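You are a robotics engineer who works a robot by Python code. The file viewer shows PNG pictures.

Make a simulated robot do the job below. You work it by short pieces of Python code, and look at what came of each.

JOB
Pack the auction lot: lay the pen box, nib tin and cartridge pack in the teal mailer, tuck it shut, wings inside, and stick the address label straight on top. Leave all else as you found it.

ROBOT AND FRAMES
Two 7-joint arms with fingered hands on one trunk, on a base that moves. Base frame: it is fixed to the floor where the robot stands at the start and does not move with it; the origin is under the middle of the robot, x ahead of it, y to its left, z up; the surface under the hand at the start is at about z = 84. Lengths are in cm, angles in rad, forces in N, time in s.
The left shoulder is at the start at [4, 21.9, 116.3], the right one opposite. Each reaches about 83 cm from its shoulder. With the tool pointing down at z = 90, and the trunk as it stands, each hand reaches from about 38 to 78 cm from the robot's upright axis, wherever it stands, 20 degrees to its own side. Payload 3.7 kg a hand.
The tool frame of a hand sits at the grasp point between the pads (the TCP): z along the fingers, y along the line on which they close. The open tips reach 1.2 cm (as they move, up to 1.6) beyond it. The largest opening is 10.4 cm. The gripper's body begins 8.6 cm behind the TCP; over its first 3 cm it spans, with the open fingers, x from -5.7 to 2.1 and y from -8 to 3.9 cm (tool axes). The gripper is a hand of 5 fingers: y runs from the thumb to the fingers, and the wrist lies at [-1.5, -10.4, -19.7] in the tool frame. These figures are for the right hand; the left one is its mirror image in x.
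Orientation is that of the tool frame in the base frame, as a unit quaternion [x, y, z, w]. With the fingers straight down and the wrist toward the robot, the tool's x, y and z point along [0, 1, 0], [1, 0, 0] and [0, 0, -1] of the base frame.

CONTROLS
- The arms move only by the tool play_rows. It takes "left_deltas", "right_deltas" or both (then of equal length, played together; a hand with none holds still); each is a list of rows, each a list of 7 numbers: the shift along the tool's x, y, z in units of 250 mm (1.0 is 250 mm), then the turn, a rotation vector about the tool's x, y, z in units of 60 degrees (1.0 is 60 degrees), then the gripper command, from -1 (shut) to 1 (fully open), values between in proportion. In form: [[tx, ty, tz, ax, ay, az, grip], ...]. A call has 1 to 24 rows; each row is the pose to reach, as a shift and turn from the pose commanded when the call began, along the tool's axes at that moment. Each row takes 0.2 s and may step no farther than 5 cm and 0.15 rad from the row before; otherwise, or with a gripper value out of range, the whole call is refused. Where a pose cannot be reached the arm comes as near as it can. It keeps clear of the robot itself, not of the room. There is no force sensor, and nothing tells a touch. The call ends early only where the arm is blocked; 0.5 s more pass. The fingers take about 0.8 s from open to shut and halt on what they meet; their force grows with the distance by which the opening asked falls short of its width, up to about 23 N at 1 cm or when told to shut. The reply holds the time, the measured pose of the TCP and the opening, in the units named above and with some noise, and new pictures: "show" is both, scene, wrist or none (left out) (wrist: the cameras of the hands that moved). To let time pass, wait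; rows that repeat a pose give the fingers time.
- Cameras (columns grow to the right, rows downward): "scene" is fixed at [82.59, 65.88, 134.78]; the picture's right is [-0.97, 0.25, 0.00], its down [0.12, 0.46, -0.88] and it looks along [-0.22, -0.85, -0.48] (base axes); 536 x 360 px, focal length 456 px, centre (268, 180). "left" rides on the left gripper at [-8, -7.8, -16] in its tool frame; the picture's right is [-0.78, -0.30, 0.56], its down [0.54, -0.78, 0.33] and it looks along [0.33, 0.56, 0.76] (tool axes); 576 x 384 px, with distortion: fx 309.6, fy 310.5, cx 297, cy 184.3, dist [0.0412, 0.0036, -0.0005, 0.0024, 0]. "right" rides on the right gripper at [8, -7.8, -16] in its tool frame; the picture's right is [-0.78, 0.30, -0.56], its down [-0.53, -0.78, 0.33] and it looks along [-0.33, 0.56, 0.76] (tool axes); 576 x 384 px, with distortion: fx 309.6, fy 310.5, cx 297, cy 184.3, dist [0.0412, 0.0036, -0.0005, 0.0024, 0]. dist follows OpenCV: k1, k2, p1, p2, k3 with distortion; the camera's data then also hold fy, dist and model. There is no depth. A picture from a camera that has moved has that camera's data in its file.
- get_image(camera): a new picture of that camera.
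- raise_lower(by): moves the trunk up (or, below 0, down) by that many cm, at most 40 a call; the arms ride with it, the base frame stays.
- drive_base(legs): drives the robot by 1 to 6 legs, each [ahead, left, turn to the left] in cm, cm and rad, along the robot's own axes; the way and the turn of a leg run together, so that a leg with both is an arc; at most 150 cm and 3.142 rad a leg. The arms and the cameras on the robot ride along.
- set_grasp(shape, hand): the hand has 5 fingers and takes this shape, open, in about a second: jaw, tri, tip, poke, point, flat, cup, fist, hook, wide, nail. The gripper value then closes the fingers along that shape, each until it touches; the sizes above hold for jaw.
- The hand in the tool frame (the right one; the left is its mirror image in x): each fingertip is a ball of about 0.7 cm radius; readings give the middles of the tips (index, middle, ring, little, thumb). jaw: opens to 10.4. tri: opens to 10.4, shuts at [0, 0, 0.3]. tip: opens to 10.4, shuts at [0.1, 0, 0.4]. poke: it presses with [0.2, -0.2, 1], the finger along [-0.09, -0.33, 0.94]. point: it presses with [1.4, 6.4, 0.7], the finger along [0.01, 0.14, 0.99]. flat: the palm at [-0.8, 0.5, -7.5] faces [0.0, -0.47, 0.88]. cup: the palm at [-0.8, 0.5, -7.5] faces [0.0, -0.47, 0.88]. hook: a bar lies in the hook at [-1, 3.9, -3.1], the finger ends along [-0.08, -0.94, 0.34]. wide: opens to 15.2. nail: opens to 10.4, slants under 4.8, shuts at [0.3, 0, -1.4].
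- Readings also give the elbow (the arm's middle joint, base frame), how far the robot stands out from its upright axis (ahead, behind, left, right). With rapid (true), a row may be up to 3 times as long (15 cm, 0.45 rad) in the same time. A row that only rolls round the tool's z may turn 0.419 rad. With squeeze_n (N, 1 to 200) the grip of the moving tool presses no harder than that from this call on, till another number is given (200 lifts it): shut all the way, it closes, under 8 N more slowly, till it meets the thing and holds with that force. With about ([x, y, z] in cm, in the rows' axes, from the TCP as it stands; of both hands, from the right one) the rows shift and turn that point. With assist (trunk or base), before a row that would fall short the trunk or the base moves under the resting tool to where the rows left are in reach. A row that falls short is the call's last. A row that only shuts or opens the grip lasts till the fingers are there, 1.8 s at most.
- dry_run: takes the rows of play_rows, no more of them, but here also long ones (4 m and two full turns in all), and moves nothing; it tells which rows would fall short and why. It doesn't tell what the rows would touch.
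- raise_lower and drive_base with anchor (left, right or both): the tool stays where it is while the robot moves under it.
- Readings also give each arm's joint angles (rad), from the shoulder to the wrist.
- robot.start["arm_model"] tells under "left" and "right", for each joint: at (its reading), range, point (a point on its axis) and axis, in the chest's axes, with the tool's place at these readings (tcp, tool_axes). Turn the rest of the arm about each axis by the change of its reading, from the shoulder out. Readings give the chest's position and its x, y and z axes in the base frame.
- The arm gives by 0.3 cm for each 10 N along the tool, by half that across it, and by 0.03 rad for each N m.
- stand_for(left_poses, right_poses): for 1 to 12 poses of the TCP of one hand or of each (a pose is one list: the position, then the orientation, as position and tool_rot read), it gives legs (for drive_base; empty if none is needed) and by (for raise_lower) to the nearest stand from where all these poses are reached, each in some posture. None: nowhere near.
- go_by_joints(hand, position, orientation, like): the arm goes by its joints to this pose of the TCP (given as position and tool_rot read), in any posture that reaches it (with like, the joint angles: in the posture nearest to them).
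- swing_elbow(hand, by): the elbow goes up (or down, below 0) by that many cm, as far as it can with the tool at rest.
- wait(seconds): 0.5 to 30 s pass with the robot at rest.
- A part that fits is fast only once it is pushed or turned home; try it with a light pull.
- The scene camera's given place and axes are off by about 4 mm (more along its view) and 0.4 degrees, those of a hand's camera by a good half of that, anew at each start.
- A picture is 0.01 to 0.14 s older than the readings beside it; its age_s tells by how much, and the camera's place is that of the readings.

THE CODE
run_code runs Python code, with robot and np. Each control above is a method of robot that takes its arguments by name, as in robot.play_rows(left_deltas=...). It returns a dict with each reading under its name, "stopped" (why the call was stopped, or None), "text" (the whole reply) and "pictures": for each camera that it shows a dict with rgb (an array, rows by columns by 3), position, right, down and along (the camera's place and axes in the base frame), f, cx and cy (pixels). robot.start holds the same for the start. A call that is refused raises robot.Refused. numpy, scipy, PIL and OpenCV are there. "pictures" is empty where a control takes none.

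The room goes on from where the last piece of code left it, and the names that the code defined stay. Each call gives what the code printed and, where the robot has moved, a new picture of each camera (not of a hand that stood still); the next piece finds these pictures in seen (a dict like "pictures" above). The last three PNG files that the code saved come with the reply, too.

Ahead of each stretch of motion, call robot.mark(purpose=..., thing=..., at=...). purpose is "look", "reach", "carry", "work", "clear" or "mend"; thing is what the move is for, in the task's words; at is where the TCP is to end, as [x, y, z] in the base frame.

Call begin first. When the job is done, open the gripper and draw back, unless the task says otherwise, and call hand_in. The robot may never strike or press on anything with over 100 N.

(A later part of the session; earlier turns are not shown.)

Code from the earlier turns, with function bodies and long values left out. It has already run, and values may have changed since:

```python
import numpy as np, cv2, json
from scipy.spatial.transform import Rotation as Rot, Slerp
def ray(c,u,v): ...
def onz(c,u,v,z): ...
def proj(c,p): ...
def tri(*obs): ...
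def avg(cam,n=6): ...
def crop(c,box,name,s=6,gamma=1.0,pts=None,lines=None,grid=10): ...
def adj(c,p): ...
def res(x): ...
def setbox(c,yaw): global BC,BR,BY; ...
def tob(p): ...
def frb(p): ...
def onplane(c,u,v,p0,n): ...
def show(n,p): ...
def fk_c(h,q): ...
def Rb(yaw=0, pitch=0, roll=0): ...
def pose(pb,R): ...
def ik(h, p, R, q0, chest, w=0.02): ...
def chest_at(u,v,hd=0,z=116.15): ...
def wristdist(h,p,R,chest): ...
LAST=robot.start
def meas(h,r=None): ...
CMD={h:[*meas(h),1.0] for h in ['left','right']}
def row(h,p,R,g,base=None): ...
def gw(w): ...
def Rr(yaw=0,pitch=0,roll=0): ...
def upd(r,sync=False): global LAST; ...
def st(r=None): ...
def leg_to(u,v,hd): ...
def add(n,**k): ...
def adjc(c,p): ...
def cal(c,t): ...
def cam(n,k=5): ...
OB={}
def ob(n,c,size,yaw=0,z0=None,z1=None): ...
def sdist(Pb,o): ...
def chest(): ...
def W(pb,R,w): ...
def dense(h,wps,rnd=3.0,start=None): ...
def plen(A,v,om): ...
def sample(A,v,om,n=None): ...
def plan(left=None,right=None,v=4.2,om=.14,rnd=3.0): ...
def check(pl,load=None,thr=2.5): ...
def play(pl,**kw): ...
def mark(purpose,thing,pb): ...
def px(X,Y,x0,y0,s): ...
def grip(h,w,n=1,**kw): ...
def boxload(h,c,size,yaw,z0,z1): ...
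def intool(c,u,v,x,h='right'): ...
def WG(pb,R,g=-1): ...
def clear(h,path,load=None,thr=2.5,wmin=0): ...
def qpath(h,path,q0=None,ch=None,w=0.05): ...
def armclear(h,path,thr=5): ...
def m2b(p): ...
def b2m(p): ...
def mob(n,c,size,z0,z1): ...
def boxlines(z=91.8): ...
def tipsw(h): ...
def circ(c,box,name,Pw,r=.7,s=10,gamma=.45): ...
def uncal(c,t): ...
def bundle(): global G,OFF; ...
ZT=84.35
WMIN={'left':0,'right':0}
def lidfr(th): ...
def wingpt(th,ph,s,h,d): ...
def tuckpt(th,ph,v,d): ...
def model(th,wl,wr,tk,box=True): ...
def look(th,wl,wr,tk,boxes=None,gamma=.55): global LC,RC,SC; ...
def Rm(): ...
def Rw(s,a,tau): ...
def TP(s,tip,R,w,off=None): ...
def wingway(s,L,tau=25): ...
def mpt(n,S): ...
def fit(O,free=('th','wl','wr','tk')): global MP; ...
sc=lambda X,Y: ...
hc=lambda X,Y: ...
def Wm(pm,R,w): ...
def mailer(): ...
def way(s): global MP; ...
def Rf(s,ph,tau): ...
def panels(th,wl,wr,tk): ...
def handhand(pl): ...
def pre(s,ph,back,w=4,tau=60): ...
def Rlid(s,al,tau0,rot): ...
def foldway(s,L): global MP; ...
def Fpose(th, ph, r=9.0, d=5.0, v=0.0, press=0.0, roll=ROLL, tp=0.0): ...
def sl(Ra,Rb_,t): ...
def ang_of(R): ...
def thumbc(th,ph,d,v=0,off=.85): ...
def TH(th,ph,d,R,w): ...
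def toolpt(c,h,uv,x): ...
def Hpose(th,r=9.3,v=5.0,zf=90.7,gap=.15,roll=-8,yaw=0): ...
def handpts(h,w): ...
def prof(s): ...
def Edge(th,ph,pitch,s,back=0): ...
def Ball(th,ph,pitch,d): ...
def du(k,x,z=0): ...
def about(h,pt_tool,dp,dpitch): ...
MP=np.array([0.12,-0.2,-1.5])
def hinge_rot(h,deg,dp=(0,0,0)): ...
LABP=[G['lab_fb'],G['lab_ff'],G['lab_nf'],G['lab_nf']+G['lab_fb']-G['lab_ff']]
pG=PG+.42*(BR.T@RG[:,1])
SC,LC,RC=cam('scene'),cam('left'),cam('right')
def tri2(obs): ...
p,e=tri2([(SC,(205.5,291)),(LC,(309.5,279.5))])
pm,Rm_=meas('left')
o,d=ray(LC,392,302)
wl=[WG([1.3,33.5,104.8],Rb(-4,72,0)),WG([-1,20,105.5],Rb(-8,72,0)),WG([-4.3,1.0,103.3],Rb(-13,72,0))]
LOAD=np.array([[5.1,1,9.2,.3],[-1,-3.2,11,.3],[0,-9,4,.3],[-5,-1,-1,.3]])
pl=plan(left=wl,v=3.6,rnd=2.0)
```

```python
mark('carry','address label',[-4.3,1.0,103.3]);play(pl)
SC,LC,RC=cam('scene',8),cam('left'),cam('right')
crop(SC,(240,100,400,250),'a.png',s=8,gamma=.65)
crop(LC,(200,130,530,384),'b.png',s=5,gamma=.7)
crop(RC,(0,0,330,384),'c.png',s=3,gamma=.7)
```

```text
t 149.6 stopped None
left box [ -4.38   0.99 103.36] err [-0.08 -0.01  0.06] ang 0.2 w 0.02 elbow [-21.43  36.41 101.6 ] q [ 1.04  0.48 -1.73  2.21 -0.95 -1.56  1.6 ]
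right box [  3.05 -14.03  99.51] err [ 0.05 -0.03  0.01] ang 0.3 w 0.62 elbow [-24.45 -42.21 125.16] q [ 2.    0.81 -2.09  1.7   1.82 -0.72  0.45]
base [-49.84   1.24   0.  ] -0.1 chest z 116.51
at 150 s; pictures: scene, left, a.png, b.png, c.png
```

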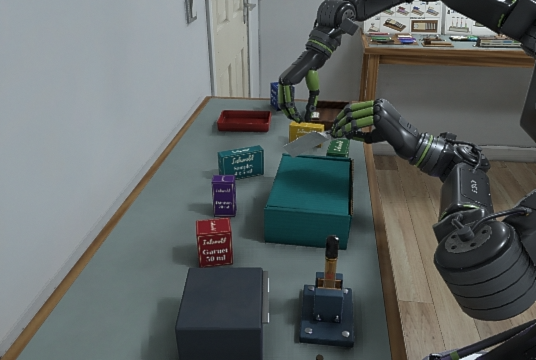

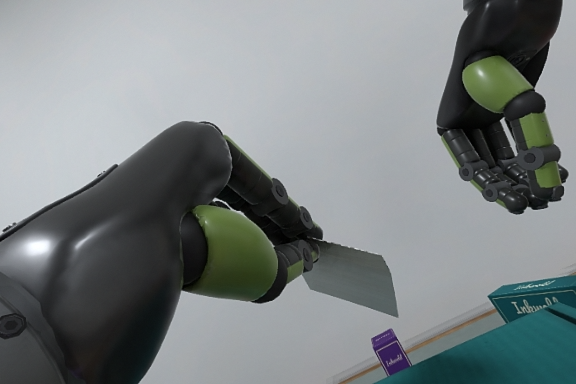

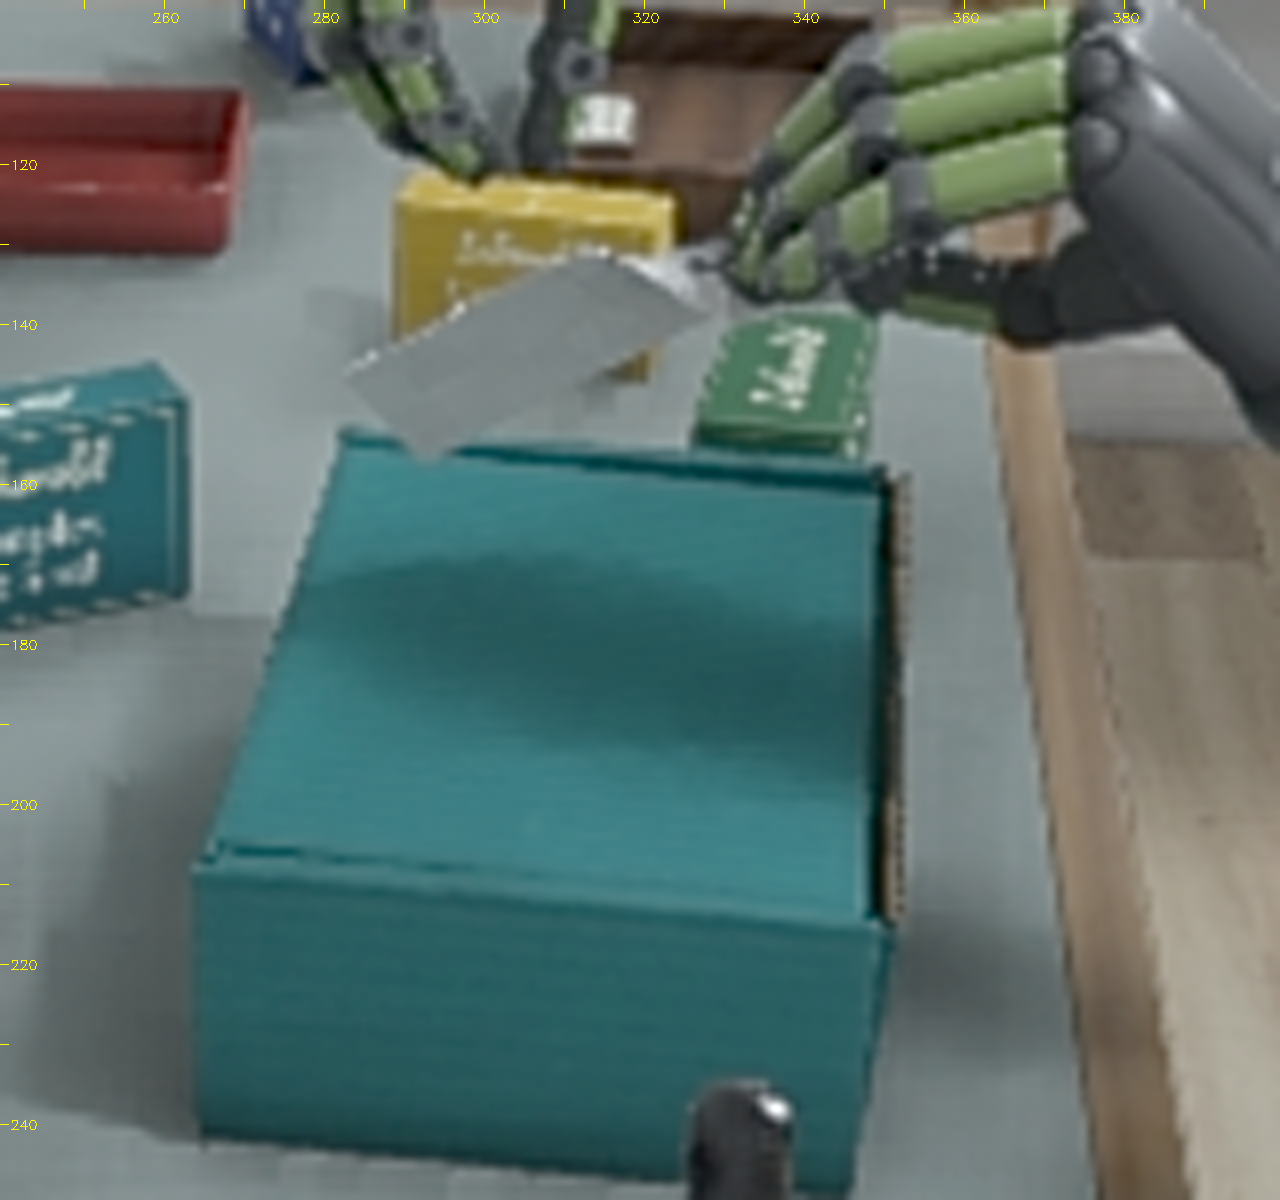

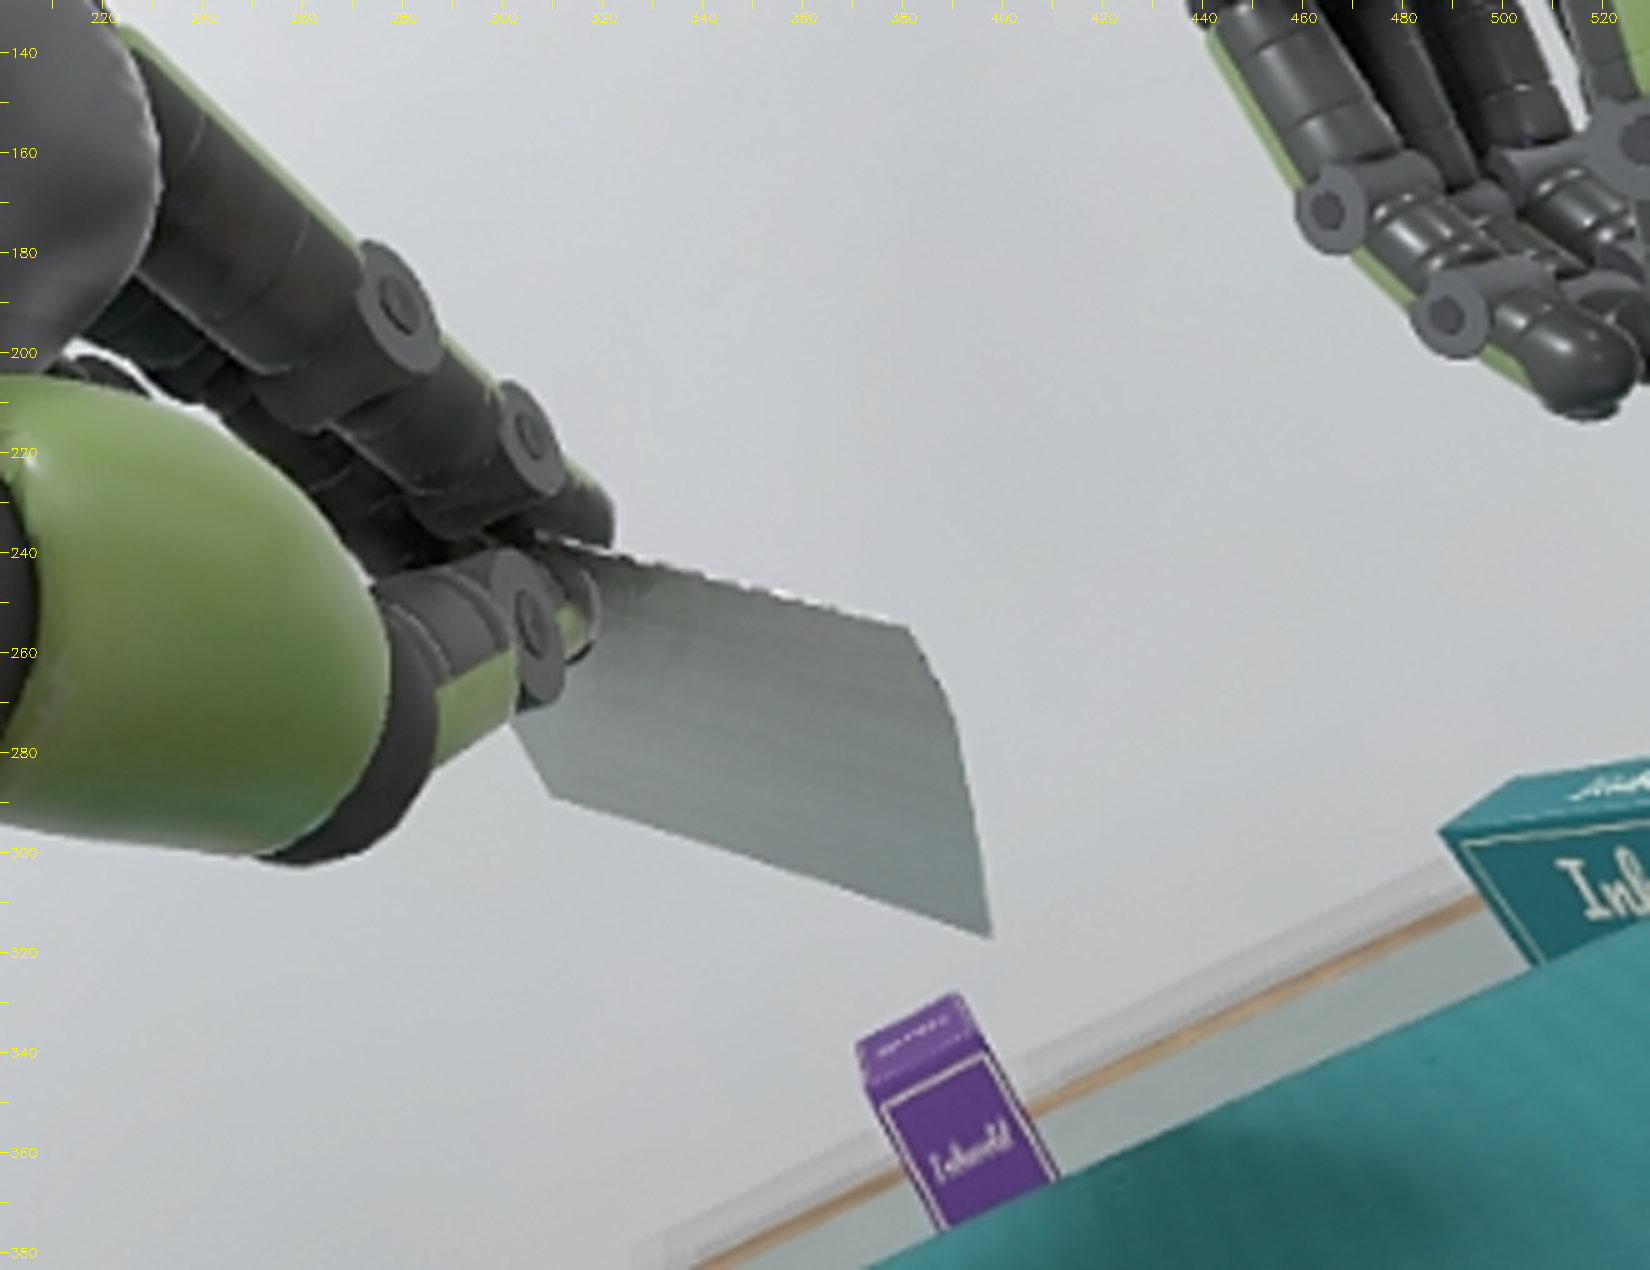

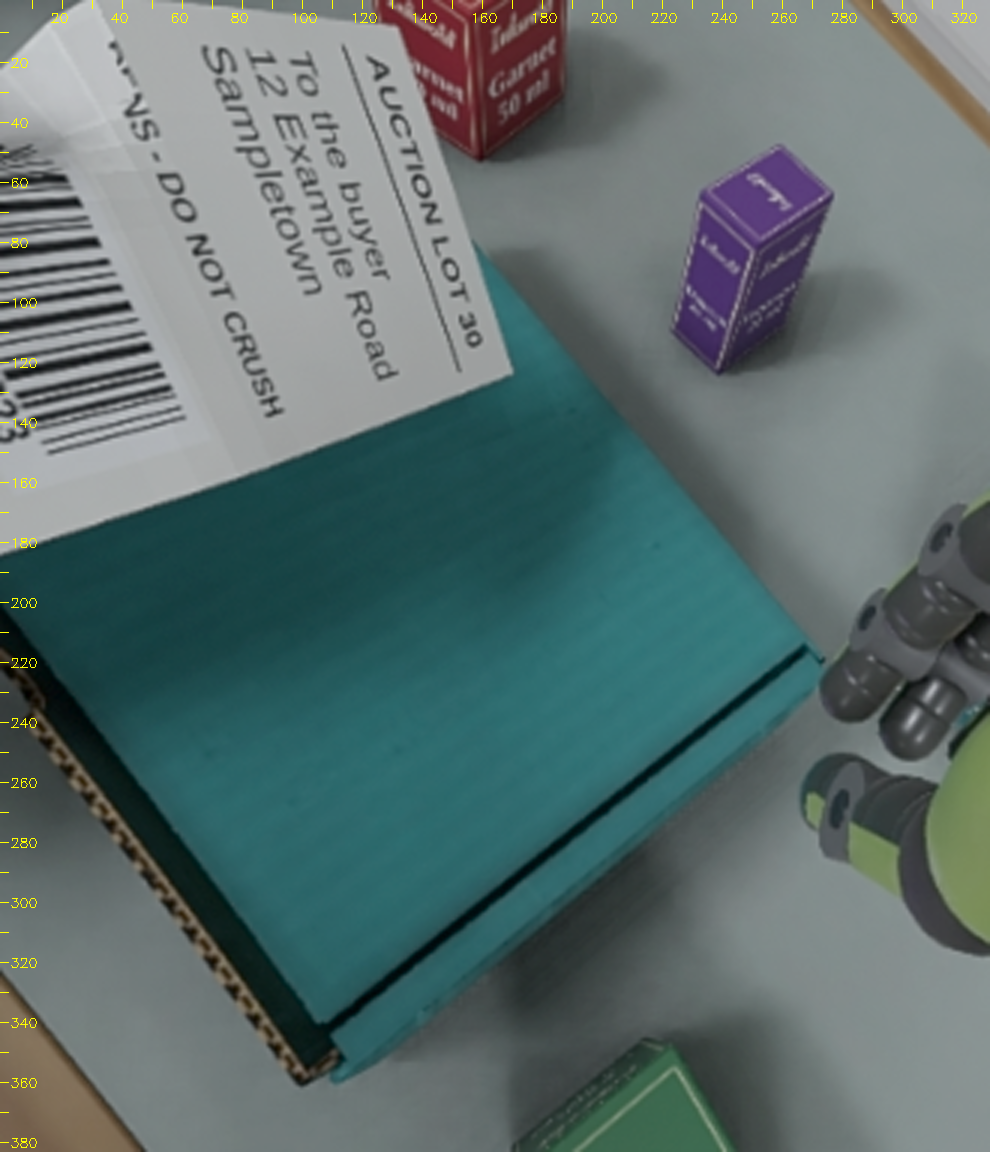

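```python
def T2(obs): p,e=tri2(obs);return tob(p),e
bl,e1=T2([(SC,(282.5,146.5)),(LC,(309.5,288.5)),(RC,(132,9.5))])
br,e2=T2([(SC,(293,157.5)),(LC,(397.5,317)),(RC,(170,123.5))])
print(bl,e1,br,e2,np.linalg.norm(bl-br))
# front-right corner: on left-camera ray, in the plane of the right camera's view of the right edge
o,d=ray(LC,381,255);o2,d2=ray(RC,0,184);_,d3=ray(RC,170,123.5);n_=np.cross(d2,d3);fr=tob(o+d*((o2-o)@n_)/(d@n_));print('fr',fr,np.linalg.norm(fr-br))
kink,e=T2([(SC,(314,131)),(RC,(29,-1))]);print('kink',kink,e,np.linalg.norm(kink-bl))
ex=(br-fr)/np.linalg.norm(br-fr);ey=(bl-br);ey-=ex*(ey@ex);ey/=np.linalg.norm(ey);ez=np.cross(ex,ey);print(ex,ey,ez,(bl-br)@ex)
RLab=np.array([ex,ey,ez]).T;print(Rot.from_matrix(RLab).as_euler('ZYX',degrees=True))
pt=np.array([tob(x) for x in tipsw('left')]);print((pt-fr)@RLab)
# lid corners
for nm,obs in [('hinge R',[(SC,(283.5,155)),(RC,(268.5,214.5))]),('front R',[(SC,(348.5,161)),(RC,(108,341))])]:
    print(nm,T2(obs))
crop(RC,(0,0,330,384),'c.png',s=3,gamma=.7,lines=model(-1.2,90,90,90)[:4]+boxlines()[:8])
```

```text
[  5.32   4.45 100.7 ] [0.21, 0.22, 0.04] [ 3.82 -1.25 95.87] [0.2, 0.22, 0.05] 7.616525129199566
fr [ -5.79  -2.66 100.37] 10.710312816397
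kink [ -0.23   3.24 103.74] [0.04, 0.04] 6.434205846131778
[ 0.9   0.13 -0.42] [0.19 0.75 0.64] [ 0.4  -0.65  0.65] 0.06454245174756036
[ 8.37 24.86 44.65]
[[ 0.66  4.48  0.7 ]
 [ 1.07  5.86 -0.28]
 [ 1.44  6.99 -1.5 ]
 [ 0.75  8.52 -2.37]
 [ 0.74  4.46 -0.34]]
hinge R (array([  6.71, -11.16,  91.76]), [0.01, 0.01])
front R (array([ -7.57, -10.62,  91.47]), [0.1, 0.1])
at 150 s; pictures: c.png
```

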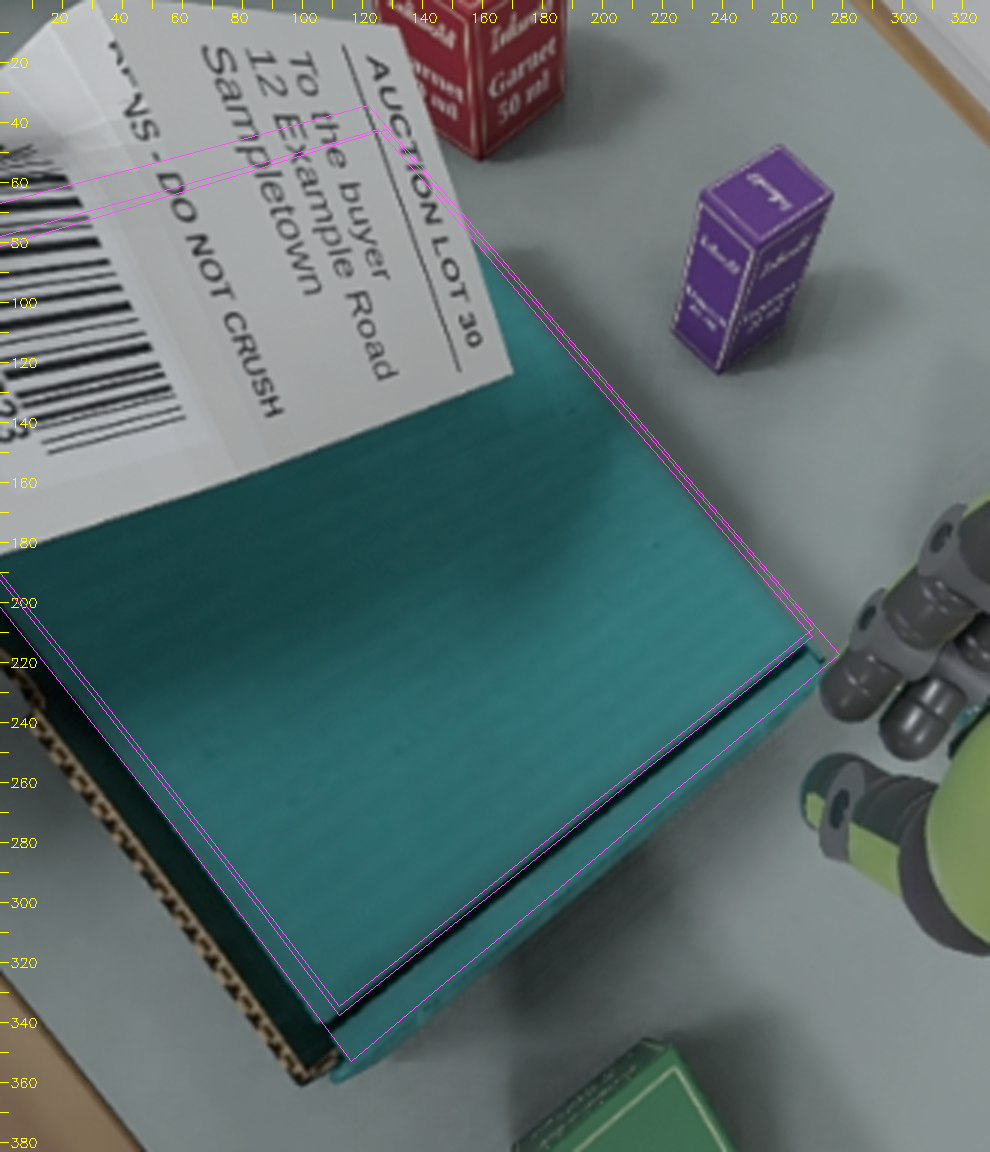

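```python
a_,b_=[tob(onz(RC,*uv,91.8)) for uv in [(122,38),(274.6,220)]];print(a_,b_,np.degrees(np.arctan2(-(a_-b_)[0],(a_-b_)[1])),np.linalg.norm(a_-b_))
a_,b_=[tob(onz(SC,*uv,91.8)) for uv in [(263.8,207.3),(282.3,152.8)]];print(a_,b_,np.degrees(np.arctan2(-(a_-b_)[0],(a_-b_)[1])))
O=[(SC,'LBt',(263.8,207.3)),(SC,'RBt',(282.3,152.8)),(SC,'LBb',(264.5,241)),(SC,'LFb',(345.5,249.5)),(RC,'LBt',(122,38)),(RC,'RBt',(274.6,220)),(RC,'RFt',(111,359))]
fit(O,free=())
mailer();mob('lid',(0,0),(15,22),ZT,91.65)
pm,Rm_=meas('left');pmt=tob(pm);Rmt=BR.T@Rm_
far=(bl+br)/2
def laypose(RLab,far,pmt,Rmt,pitch,h,uf=5.55,roll=0):
    RT=Rot.from_euler('ZYX',[MP[2],pitch,roll],degrees=True).as_matrix();D=RT@RLab.T
    return m2b(np.array([uf,0,91.7+h]))+D@(pmt-far),BR@D@Rmt
for pitch in (18,22,26):
    p,R=laypose(RLab,far,pmt,Rmt,pitch,0);print(pitch,p,ang_of(R));clear('left',[WG(p,R)],None,3)
    print(np.array([b2m(p+BR.T@R@np.array(t)) for t in LAST['left_fingertips']]).round(1).tolist())
    pl=plan(left=[WG(p,R)]);check(pl,thr=-9);armclear('left',pl['left'])
```

```text
[ 7.64 10.86 91.8 ] [  6.8 -11.9  91.8] -2.1044343718866547 22.77621213877678
[ 7.85 10.91 91.8 ] [  7.08 -12.17  91.8 ] -1.9123890476269823
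MP [-0.13 -0.31 -2.02] {'th': np.float64(32.9), 'wl': 92, 'wr': 92, 'tk': 80} cost 1.1
18 [-4.25  0.92 94.97] [ 77.7  51.6 -90.2]
left clear {'table': (2.8, 0), 'front': (0.0, 0), 'lid': (0.2, 0)}
[[-3.8, 0.7, 95.5], [-3.7, 2.1, 94.4], [-3.8, 3.2, 93.1], [-4.7, 4.7, 92.5], [-4.1, 0.7, 94.5]]
rows 8
left clear {}
every row is in reach
left 
left arm {'table': (4.5, 7)} ikerr 0.0 elbow end [-25.81  28.48  92.69] q [ 0.71  0.22 -1.7   1.65 -1.34 -1.85  2.41]
22 [-4.    0.91 95.64] [ 72.9  50.7 -84. ]
left clear {'front': (1.0, 0), 'lid': (1.1, 0)}
[[-3.5, 0.7, 96.1], [-3.5, 2.1, 95.1], [-3.6, 3.2, 93.8], [-4.6, 4.7, 93.2], [-3.9, 0.7, 95.1]]
rows 8
left clear {}
every row is in reach
left 
left arm {} ikerr 0.0 elbow end [-25.63  28.9   92.93] q [ 0.72  0.23 -1.67  1.73 -1.28 -1.83  2.35]
26 [-3.7   0.9  96.29] [ 68.3  49.6 -78.1]
left clear {'front': (1.9, 0), 'lid': (1.9, 0)}
[[-3.2, 0.7, 96.7], [-3.3, 2.1, 95.7], [-3.5, 3.2, 94.4], [-4.5, 4.7, 93.9], [-3.6, 0.7, 95.8]]
rows 8
left clear {}
every row is in reach
left 
left arm {} ikerr 0.0 elbow end [-25.42  29.17  93.19] q [ 0.73  0.24 -1.64  1.8  -1.21 -1.82  2.28]
at 150 s; pictures: scene
```

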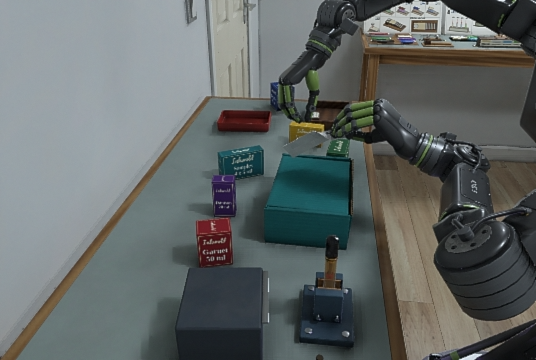

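```python
p,R=laypose(RLab,far,pmt,Rmt,24,1.8)
inh=lambda x: Rmt.T@(x-pmt)
LOAD=np.array([[*inh(x),.1] for x in (bl,br,fr,kink)])
pl=plan(left=[WG(p,R)],v=2.5,om=.11);check(pl,load={'left':LOAD},thr=3);handhand({'left':pl['left'],'right':[CMD['right']]*len(pl['left'])})
mark('carry','address label',p);play(pl)
SC,LC,RC=cam('scene',8),cam('left'),cam('right')
pm,Rm_=meas('left');pr3=[pm+Rm_@x[:3] for x in LOAD]
crop(SC,(250,130,380,230),'a.png',s=12,gamma=.65,pts=pr3)
crop(LC,(200,170,530,384),'b.png',s=5,gamma=.7,pts=pr3)
crop(RC,(0,0,300,300),'c.png',s=5,gamma=.7,pts=pr3)
```

```text
rows 9
left clear {'load-lid': (1.7, 8), 'load-back': (2.2, 8)}
every row is in reach
left 
hand-hand (np.float64(13.9), 4)
t 151.9 stopped None
left box [-3.8   0.96 97.77] err [0.05 0.05 0.  ] ang 0.3 w 0.02 elbow [-27.89  29.37  91.57] q [ 0.63  0.25 -1.52  1.83 -1.33 -1.72  2.22]
right box [  3.05 -14.04  99.5 ] err [ 0.05 -0.04 -0.  ] ang 0.3 w 0.62 elbow [-24.42 -42.4  125.11] q [ 2.    0.81 -2.09  1.7   1.82 -0.72  0.45]
base [-49.84   1.25   0.  ] -0.1 chest z 116.5
at 152 s; pictures: scene, left, a.png, b.png, c.png
```

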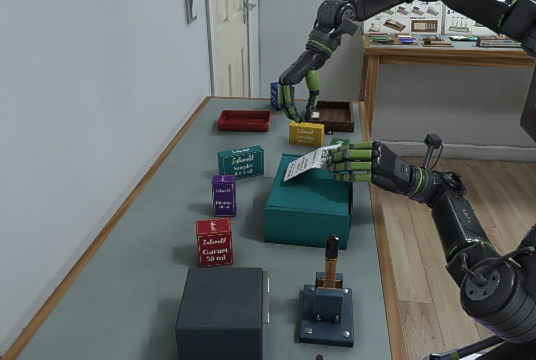

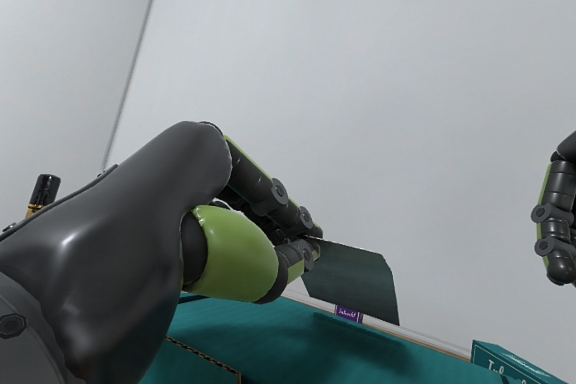

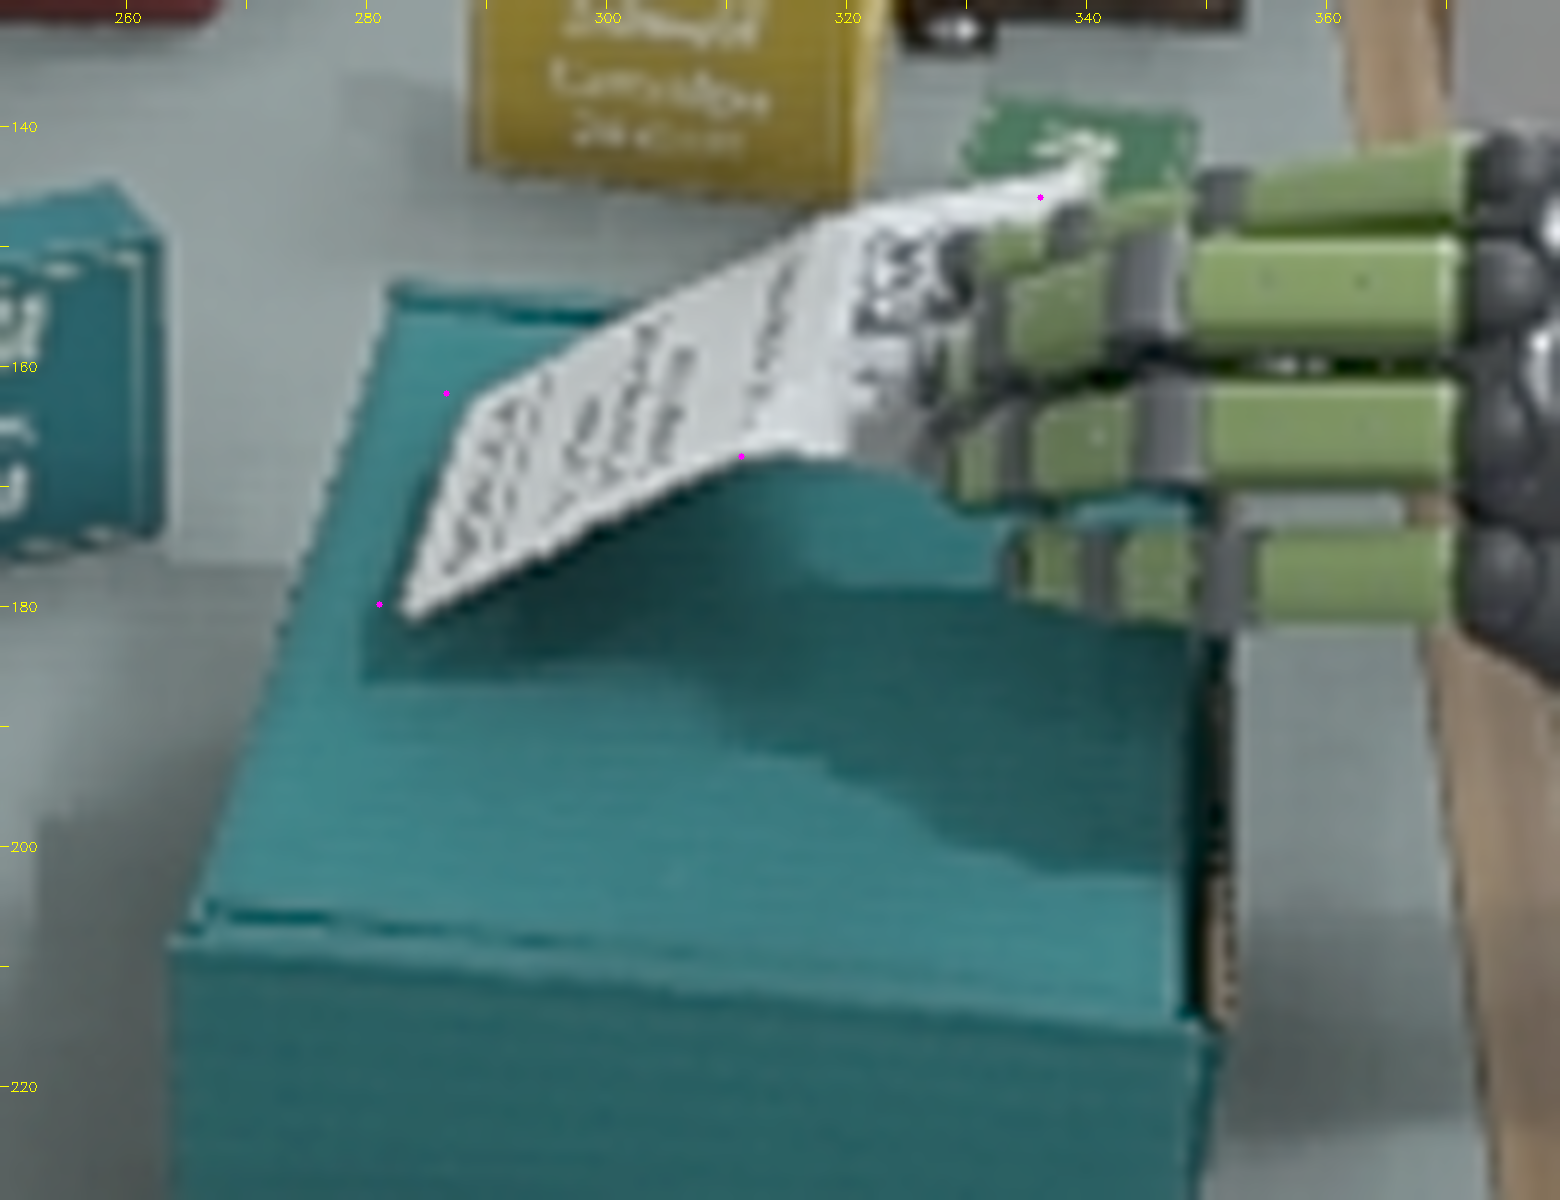

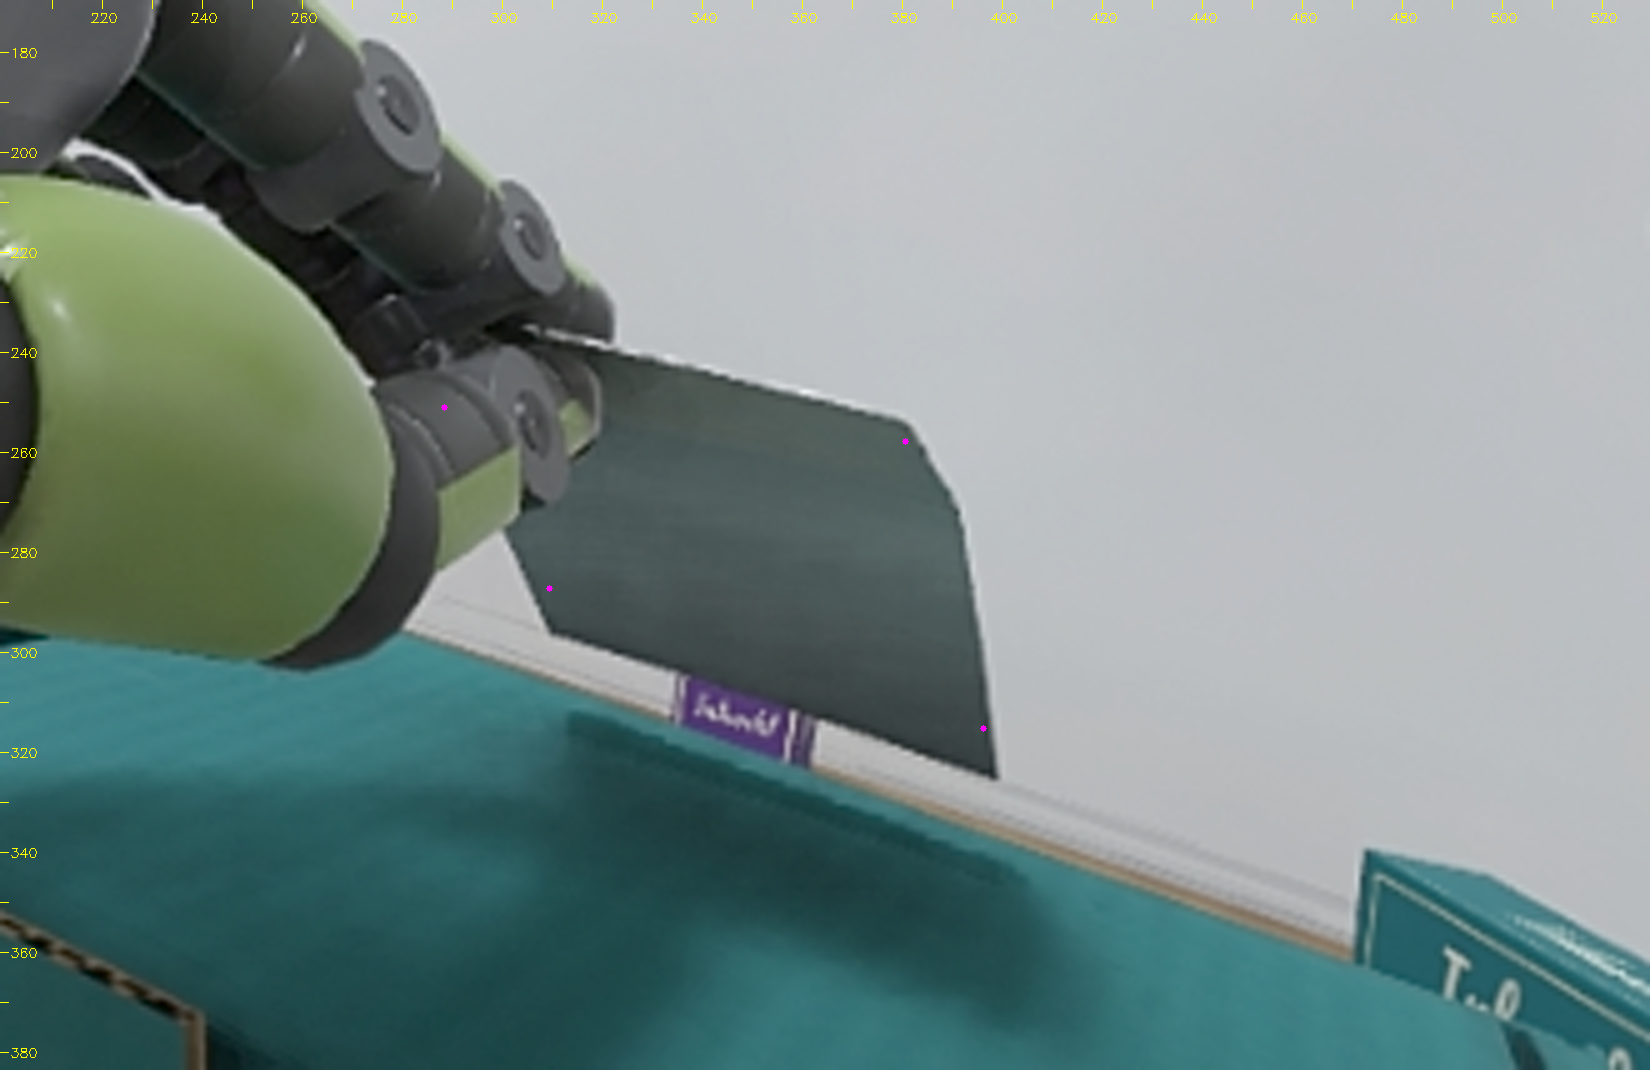

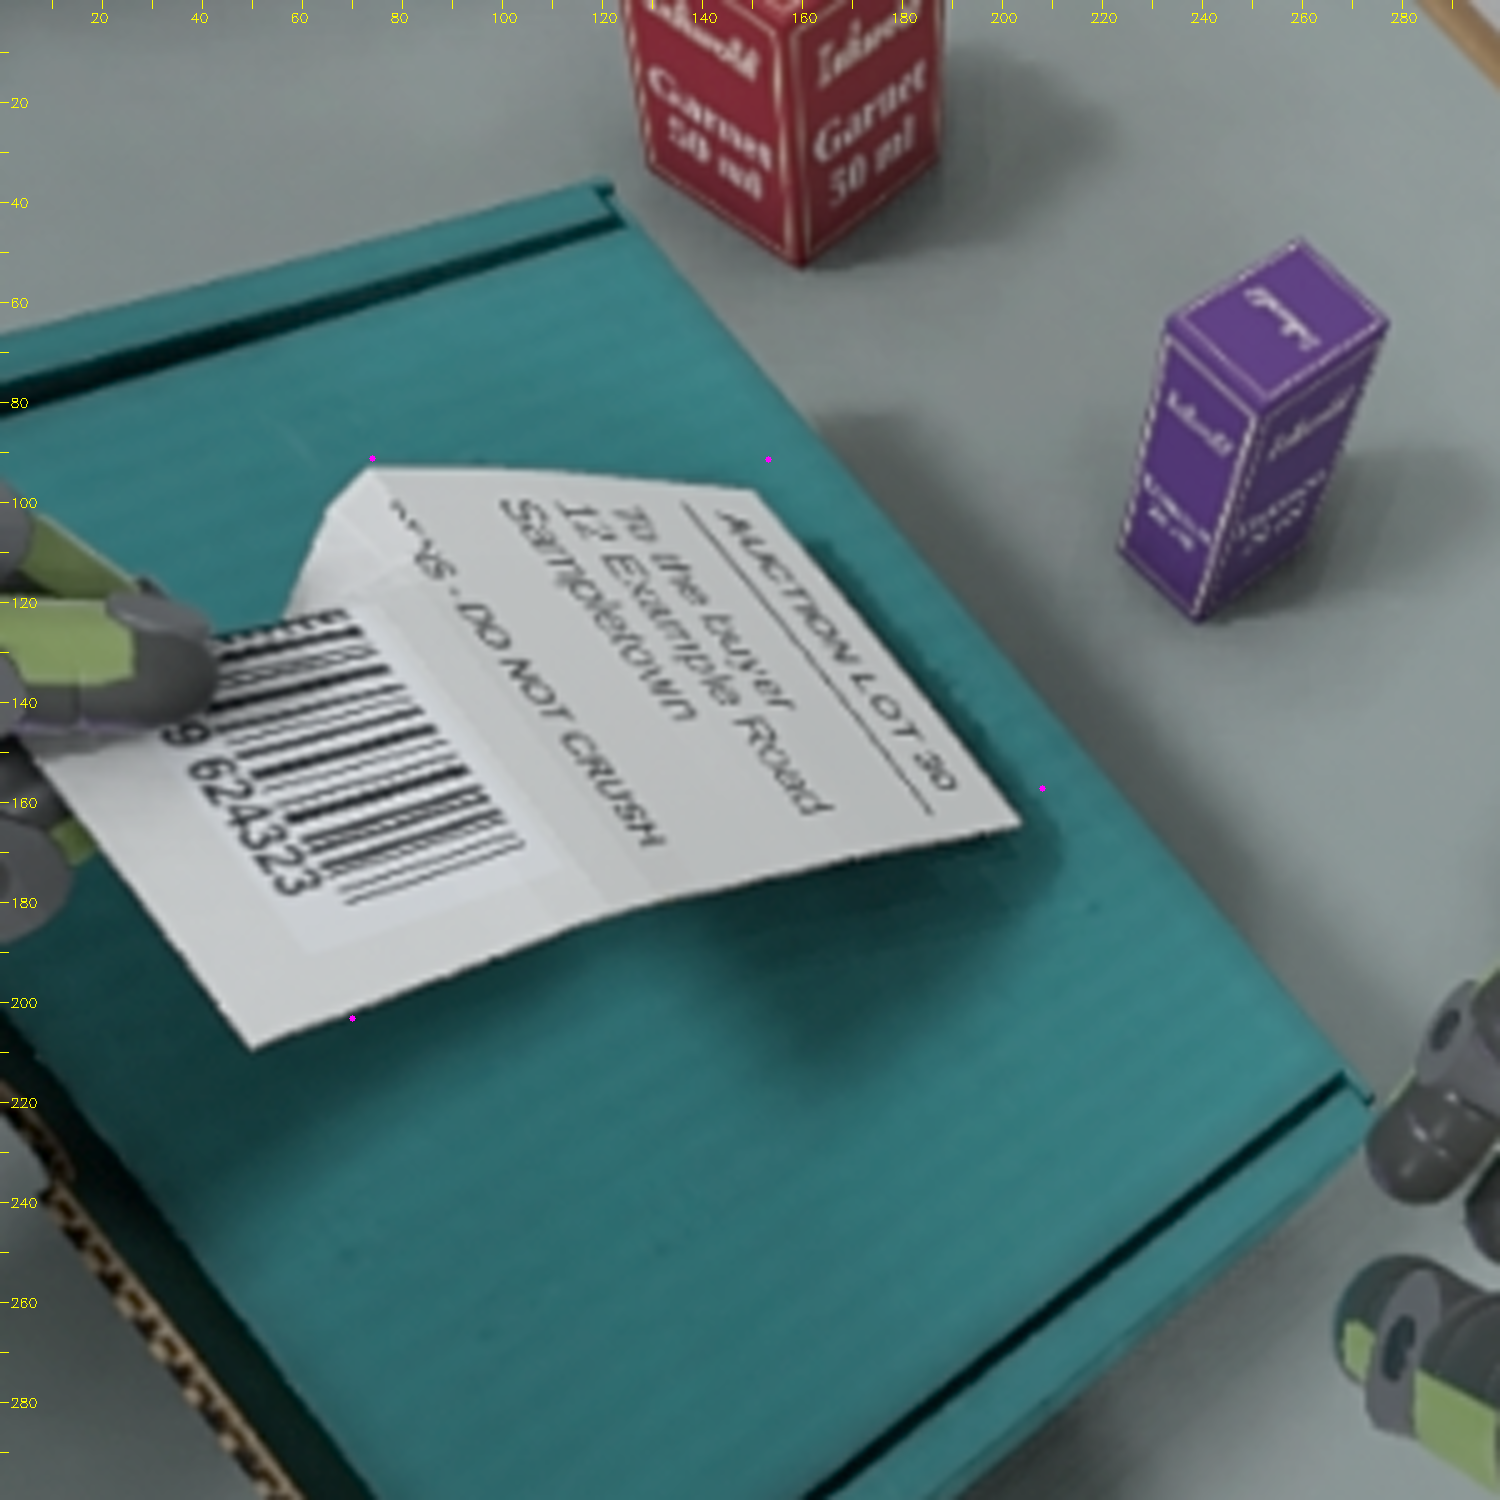

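```python
bl,e1=T2([(SC,(283,180.5)),(LC,(309.5,296)),(RC,(150.7,97.7))])
br,e2=T2([(SC,(288,163)),(LC,(399,325)),(RC,(204,164.3))])
fr,e3=T2([(SC,(341,143.5)),(LC,(381,254)),(RC,(49.7,209.5))])
print(b2m(bl),e1,b2m(br),e2,b2m(fr),e3,np.linalg.norm(bl-br),np.linalg.norm(fr-br))
d_=b2m(bl)-b2m(br);print('yaw rel',np.degrees(np.arctan2(-d_[0],d_[1])),'roll',np.degrees(np.arcsin(d_[2]/np.linalg.norm(d_))))
for z in (92.7,93.0):
    a_,b_=[b2m(tob(onz(RC,*uv,z))) for uv in [(150.7,97.7),(204,164.3)]];print(z,a_,b_,np.degrees(np.arctan2(-(a_-b_)[0],(a_-b_)[1])))
a_,b_=[b2m(tob(onz(RC,*uv,91.75))) for uv in [(124.5,43.5),(269,214.3)]];print('hinge',a_,b_,np.degrees(np.arctan2(-(a_-b_)[0],(a_-b_)[1])))
a_,b_=[b2m(tob(onz(RC,*uv,91.45))) for uv in [(20,226.5),(74,298)]];print('front',a_,b_)
a_,b_=[b2m(tob(onz(RC,*uv,91.6))) for uv in [(20,77),(180,284)]];print('sides',a_,b_)
```

```text
[ 5.24  3.58 93.02] [0.16, 0.2, 0.12] [ 5.2  -4.02 93.05] [0.19, 0.11, 0.16] [-5.08 -3.87 98.25] [0.13, 0.18, 0.12] 7.605216505950954 11.522878988063319
yaw rel -0.2549726745306479 roll -0.20694683725120103
92.7 [ 5.36  3.94 92.7 ] [ 5.2  -3.81 92.7 ] -1.1896184487156904
93.0 [ 5.25  3.73 93.  ] [ 5.09 -3.92 93.  ] -1.1896184487156478
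hinge [ 7.2  10.81 91.75] [  7.28 -10.64  91.75] 0.19748881595691725
front [-7.27 -0.66 91.45] [-7.29 -6.91 91.45]
sides [-1.53 10.53 91.6 ] [ -1.86 -10.59  91.6 ]
at 152 s; pictures: none, as the robot has not moved
```

```python
far=(bl+br)/2;pmt=tob(CMD['left'][0]);Rmt=BR.T@CMD['left'][1]
D=Rot.from_euler('z',.8,degrees=True).as_matrix()
pL1=m2b(np.array([5.75,0,91.62]))+D@(pmt-far);RL1=BR@D@Rmt;print(pL1-pmt)
RPin=Rb(MP[2]+83.7,1.6,-4);wP=4.3
def zl(u): return 91.5+(u+2.5)*.021
def pinpose(u,dz,w=wP):
    t=w/2+.7;mid=np.array([.34,0,.355]);return tob(frb(m2b(np.array([u,0,zl(u)+.57+dz])))-RPin@mid)
wr=[W([4.6,-6,99.3],Rb(60,-1,4),3),W(pinpose(4.6,2.3),RPin,wP)]
pl=plan(left=[WG(pL1,RL1)],right=wr,v=3,rnd=2);check(pl,thr=2.5);handhand(pl);armclear('right',pl['right'])
print([b2m(pinpose(4.6,0)+BR.T@RPin@np.array(t)).round(2) for t in [(.66,2.85,.42),(-1.1,2.85,.42),(-2.8,2.85,0),(.02,-2.85,.29)]])
```

```text
[ 0.51  0.08 -1.41]
rows 10
left clear {'front': (1.7, 9), 'lid': (1.8, 9)}
right clear {'back': (2.3, 9), 'lid': (2.1, 9)}
every row is in reach
left 
hand-hand (np.float64(5.7), 9)
right arm {} ikerr 0.0 elbow end [-16.76 -32.51 118.22] q [ 1.64  0.45 -1.76  1.34  2.05 -0.84 -0.74]
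[array([ 4.6 ,  2.87, 92.21]), array([ 6.34,  2.67, 92.33]), array([ 8.  ,  2.47, 92.87]), array([ 4.6 , -2.87, 92.23])]
at 152 s; pictures: scene
```

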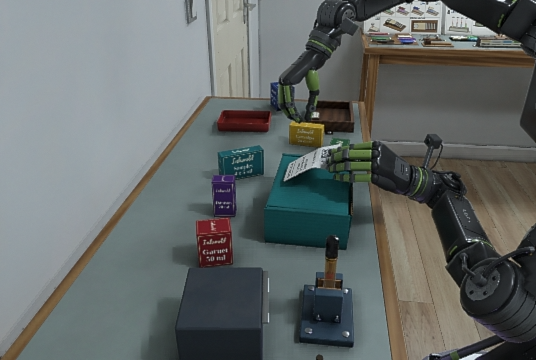

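```python
mark('carry','address label',pL1);play(pl)
SC,LC,RC=cam('scene',8),cam('left'),cam('right')
tg=[frb(m2b(np.array([u,v,zl(u)]))) for u,v in [(5.75,3.8),(5.75,-3.8),(-5.75,-3.8),(-5.75,3.8)]]
crop(SC,(250,130,380,230),'a.png',s=12,gamma=.65,pts=tg)
crop(LC,(200,170,530,384),'b.png',s=5,gamma=.7,pts=tg)
crop(RC,(0,0,576,384),'c.png',s=3,gamma=.7,pts=tg,lines=model(-1.2,90,90,90)[:4])
print(np.array([b2m(tob(x)) for x in tipsw('right')]))
```

```text
t 154.4 stopped None
left box [-3.4   1.11 96.45] err [-0.06  0.13  0.1 ] ang 0.2 w 0.02 elbow [-27.86  29.16  91.39] q [ 0.61  0.25 -1.52  1.77 -1.34 -1.71  2.27]
right box [ 4.97 -0.5  94.89] err [ 0.19  0.03 -0.01] ang 0.2 w 4.28 elbow [-16.34 -32.73 118.2 ] q [ 1.64  0.46 -1.76  1.36  2.04 -0.83 -0.73]
base [-49.84   1.24   0.  ] -0.1 chest z 116.71
[[ 4.91  2.99 94.46]
 [ 6.52  2.68 94.66]
 [ 8.09  2.59 95.19]
 [ 9.58  2.57 96.52]
 [ 4.84 -2.83 94.51]]
at 154 s; pictures: scene, right, left, a.png, b.png, c.png
```

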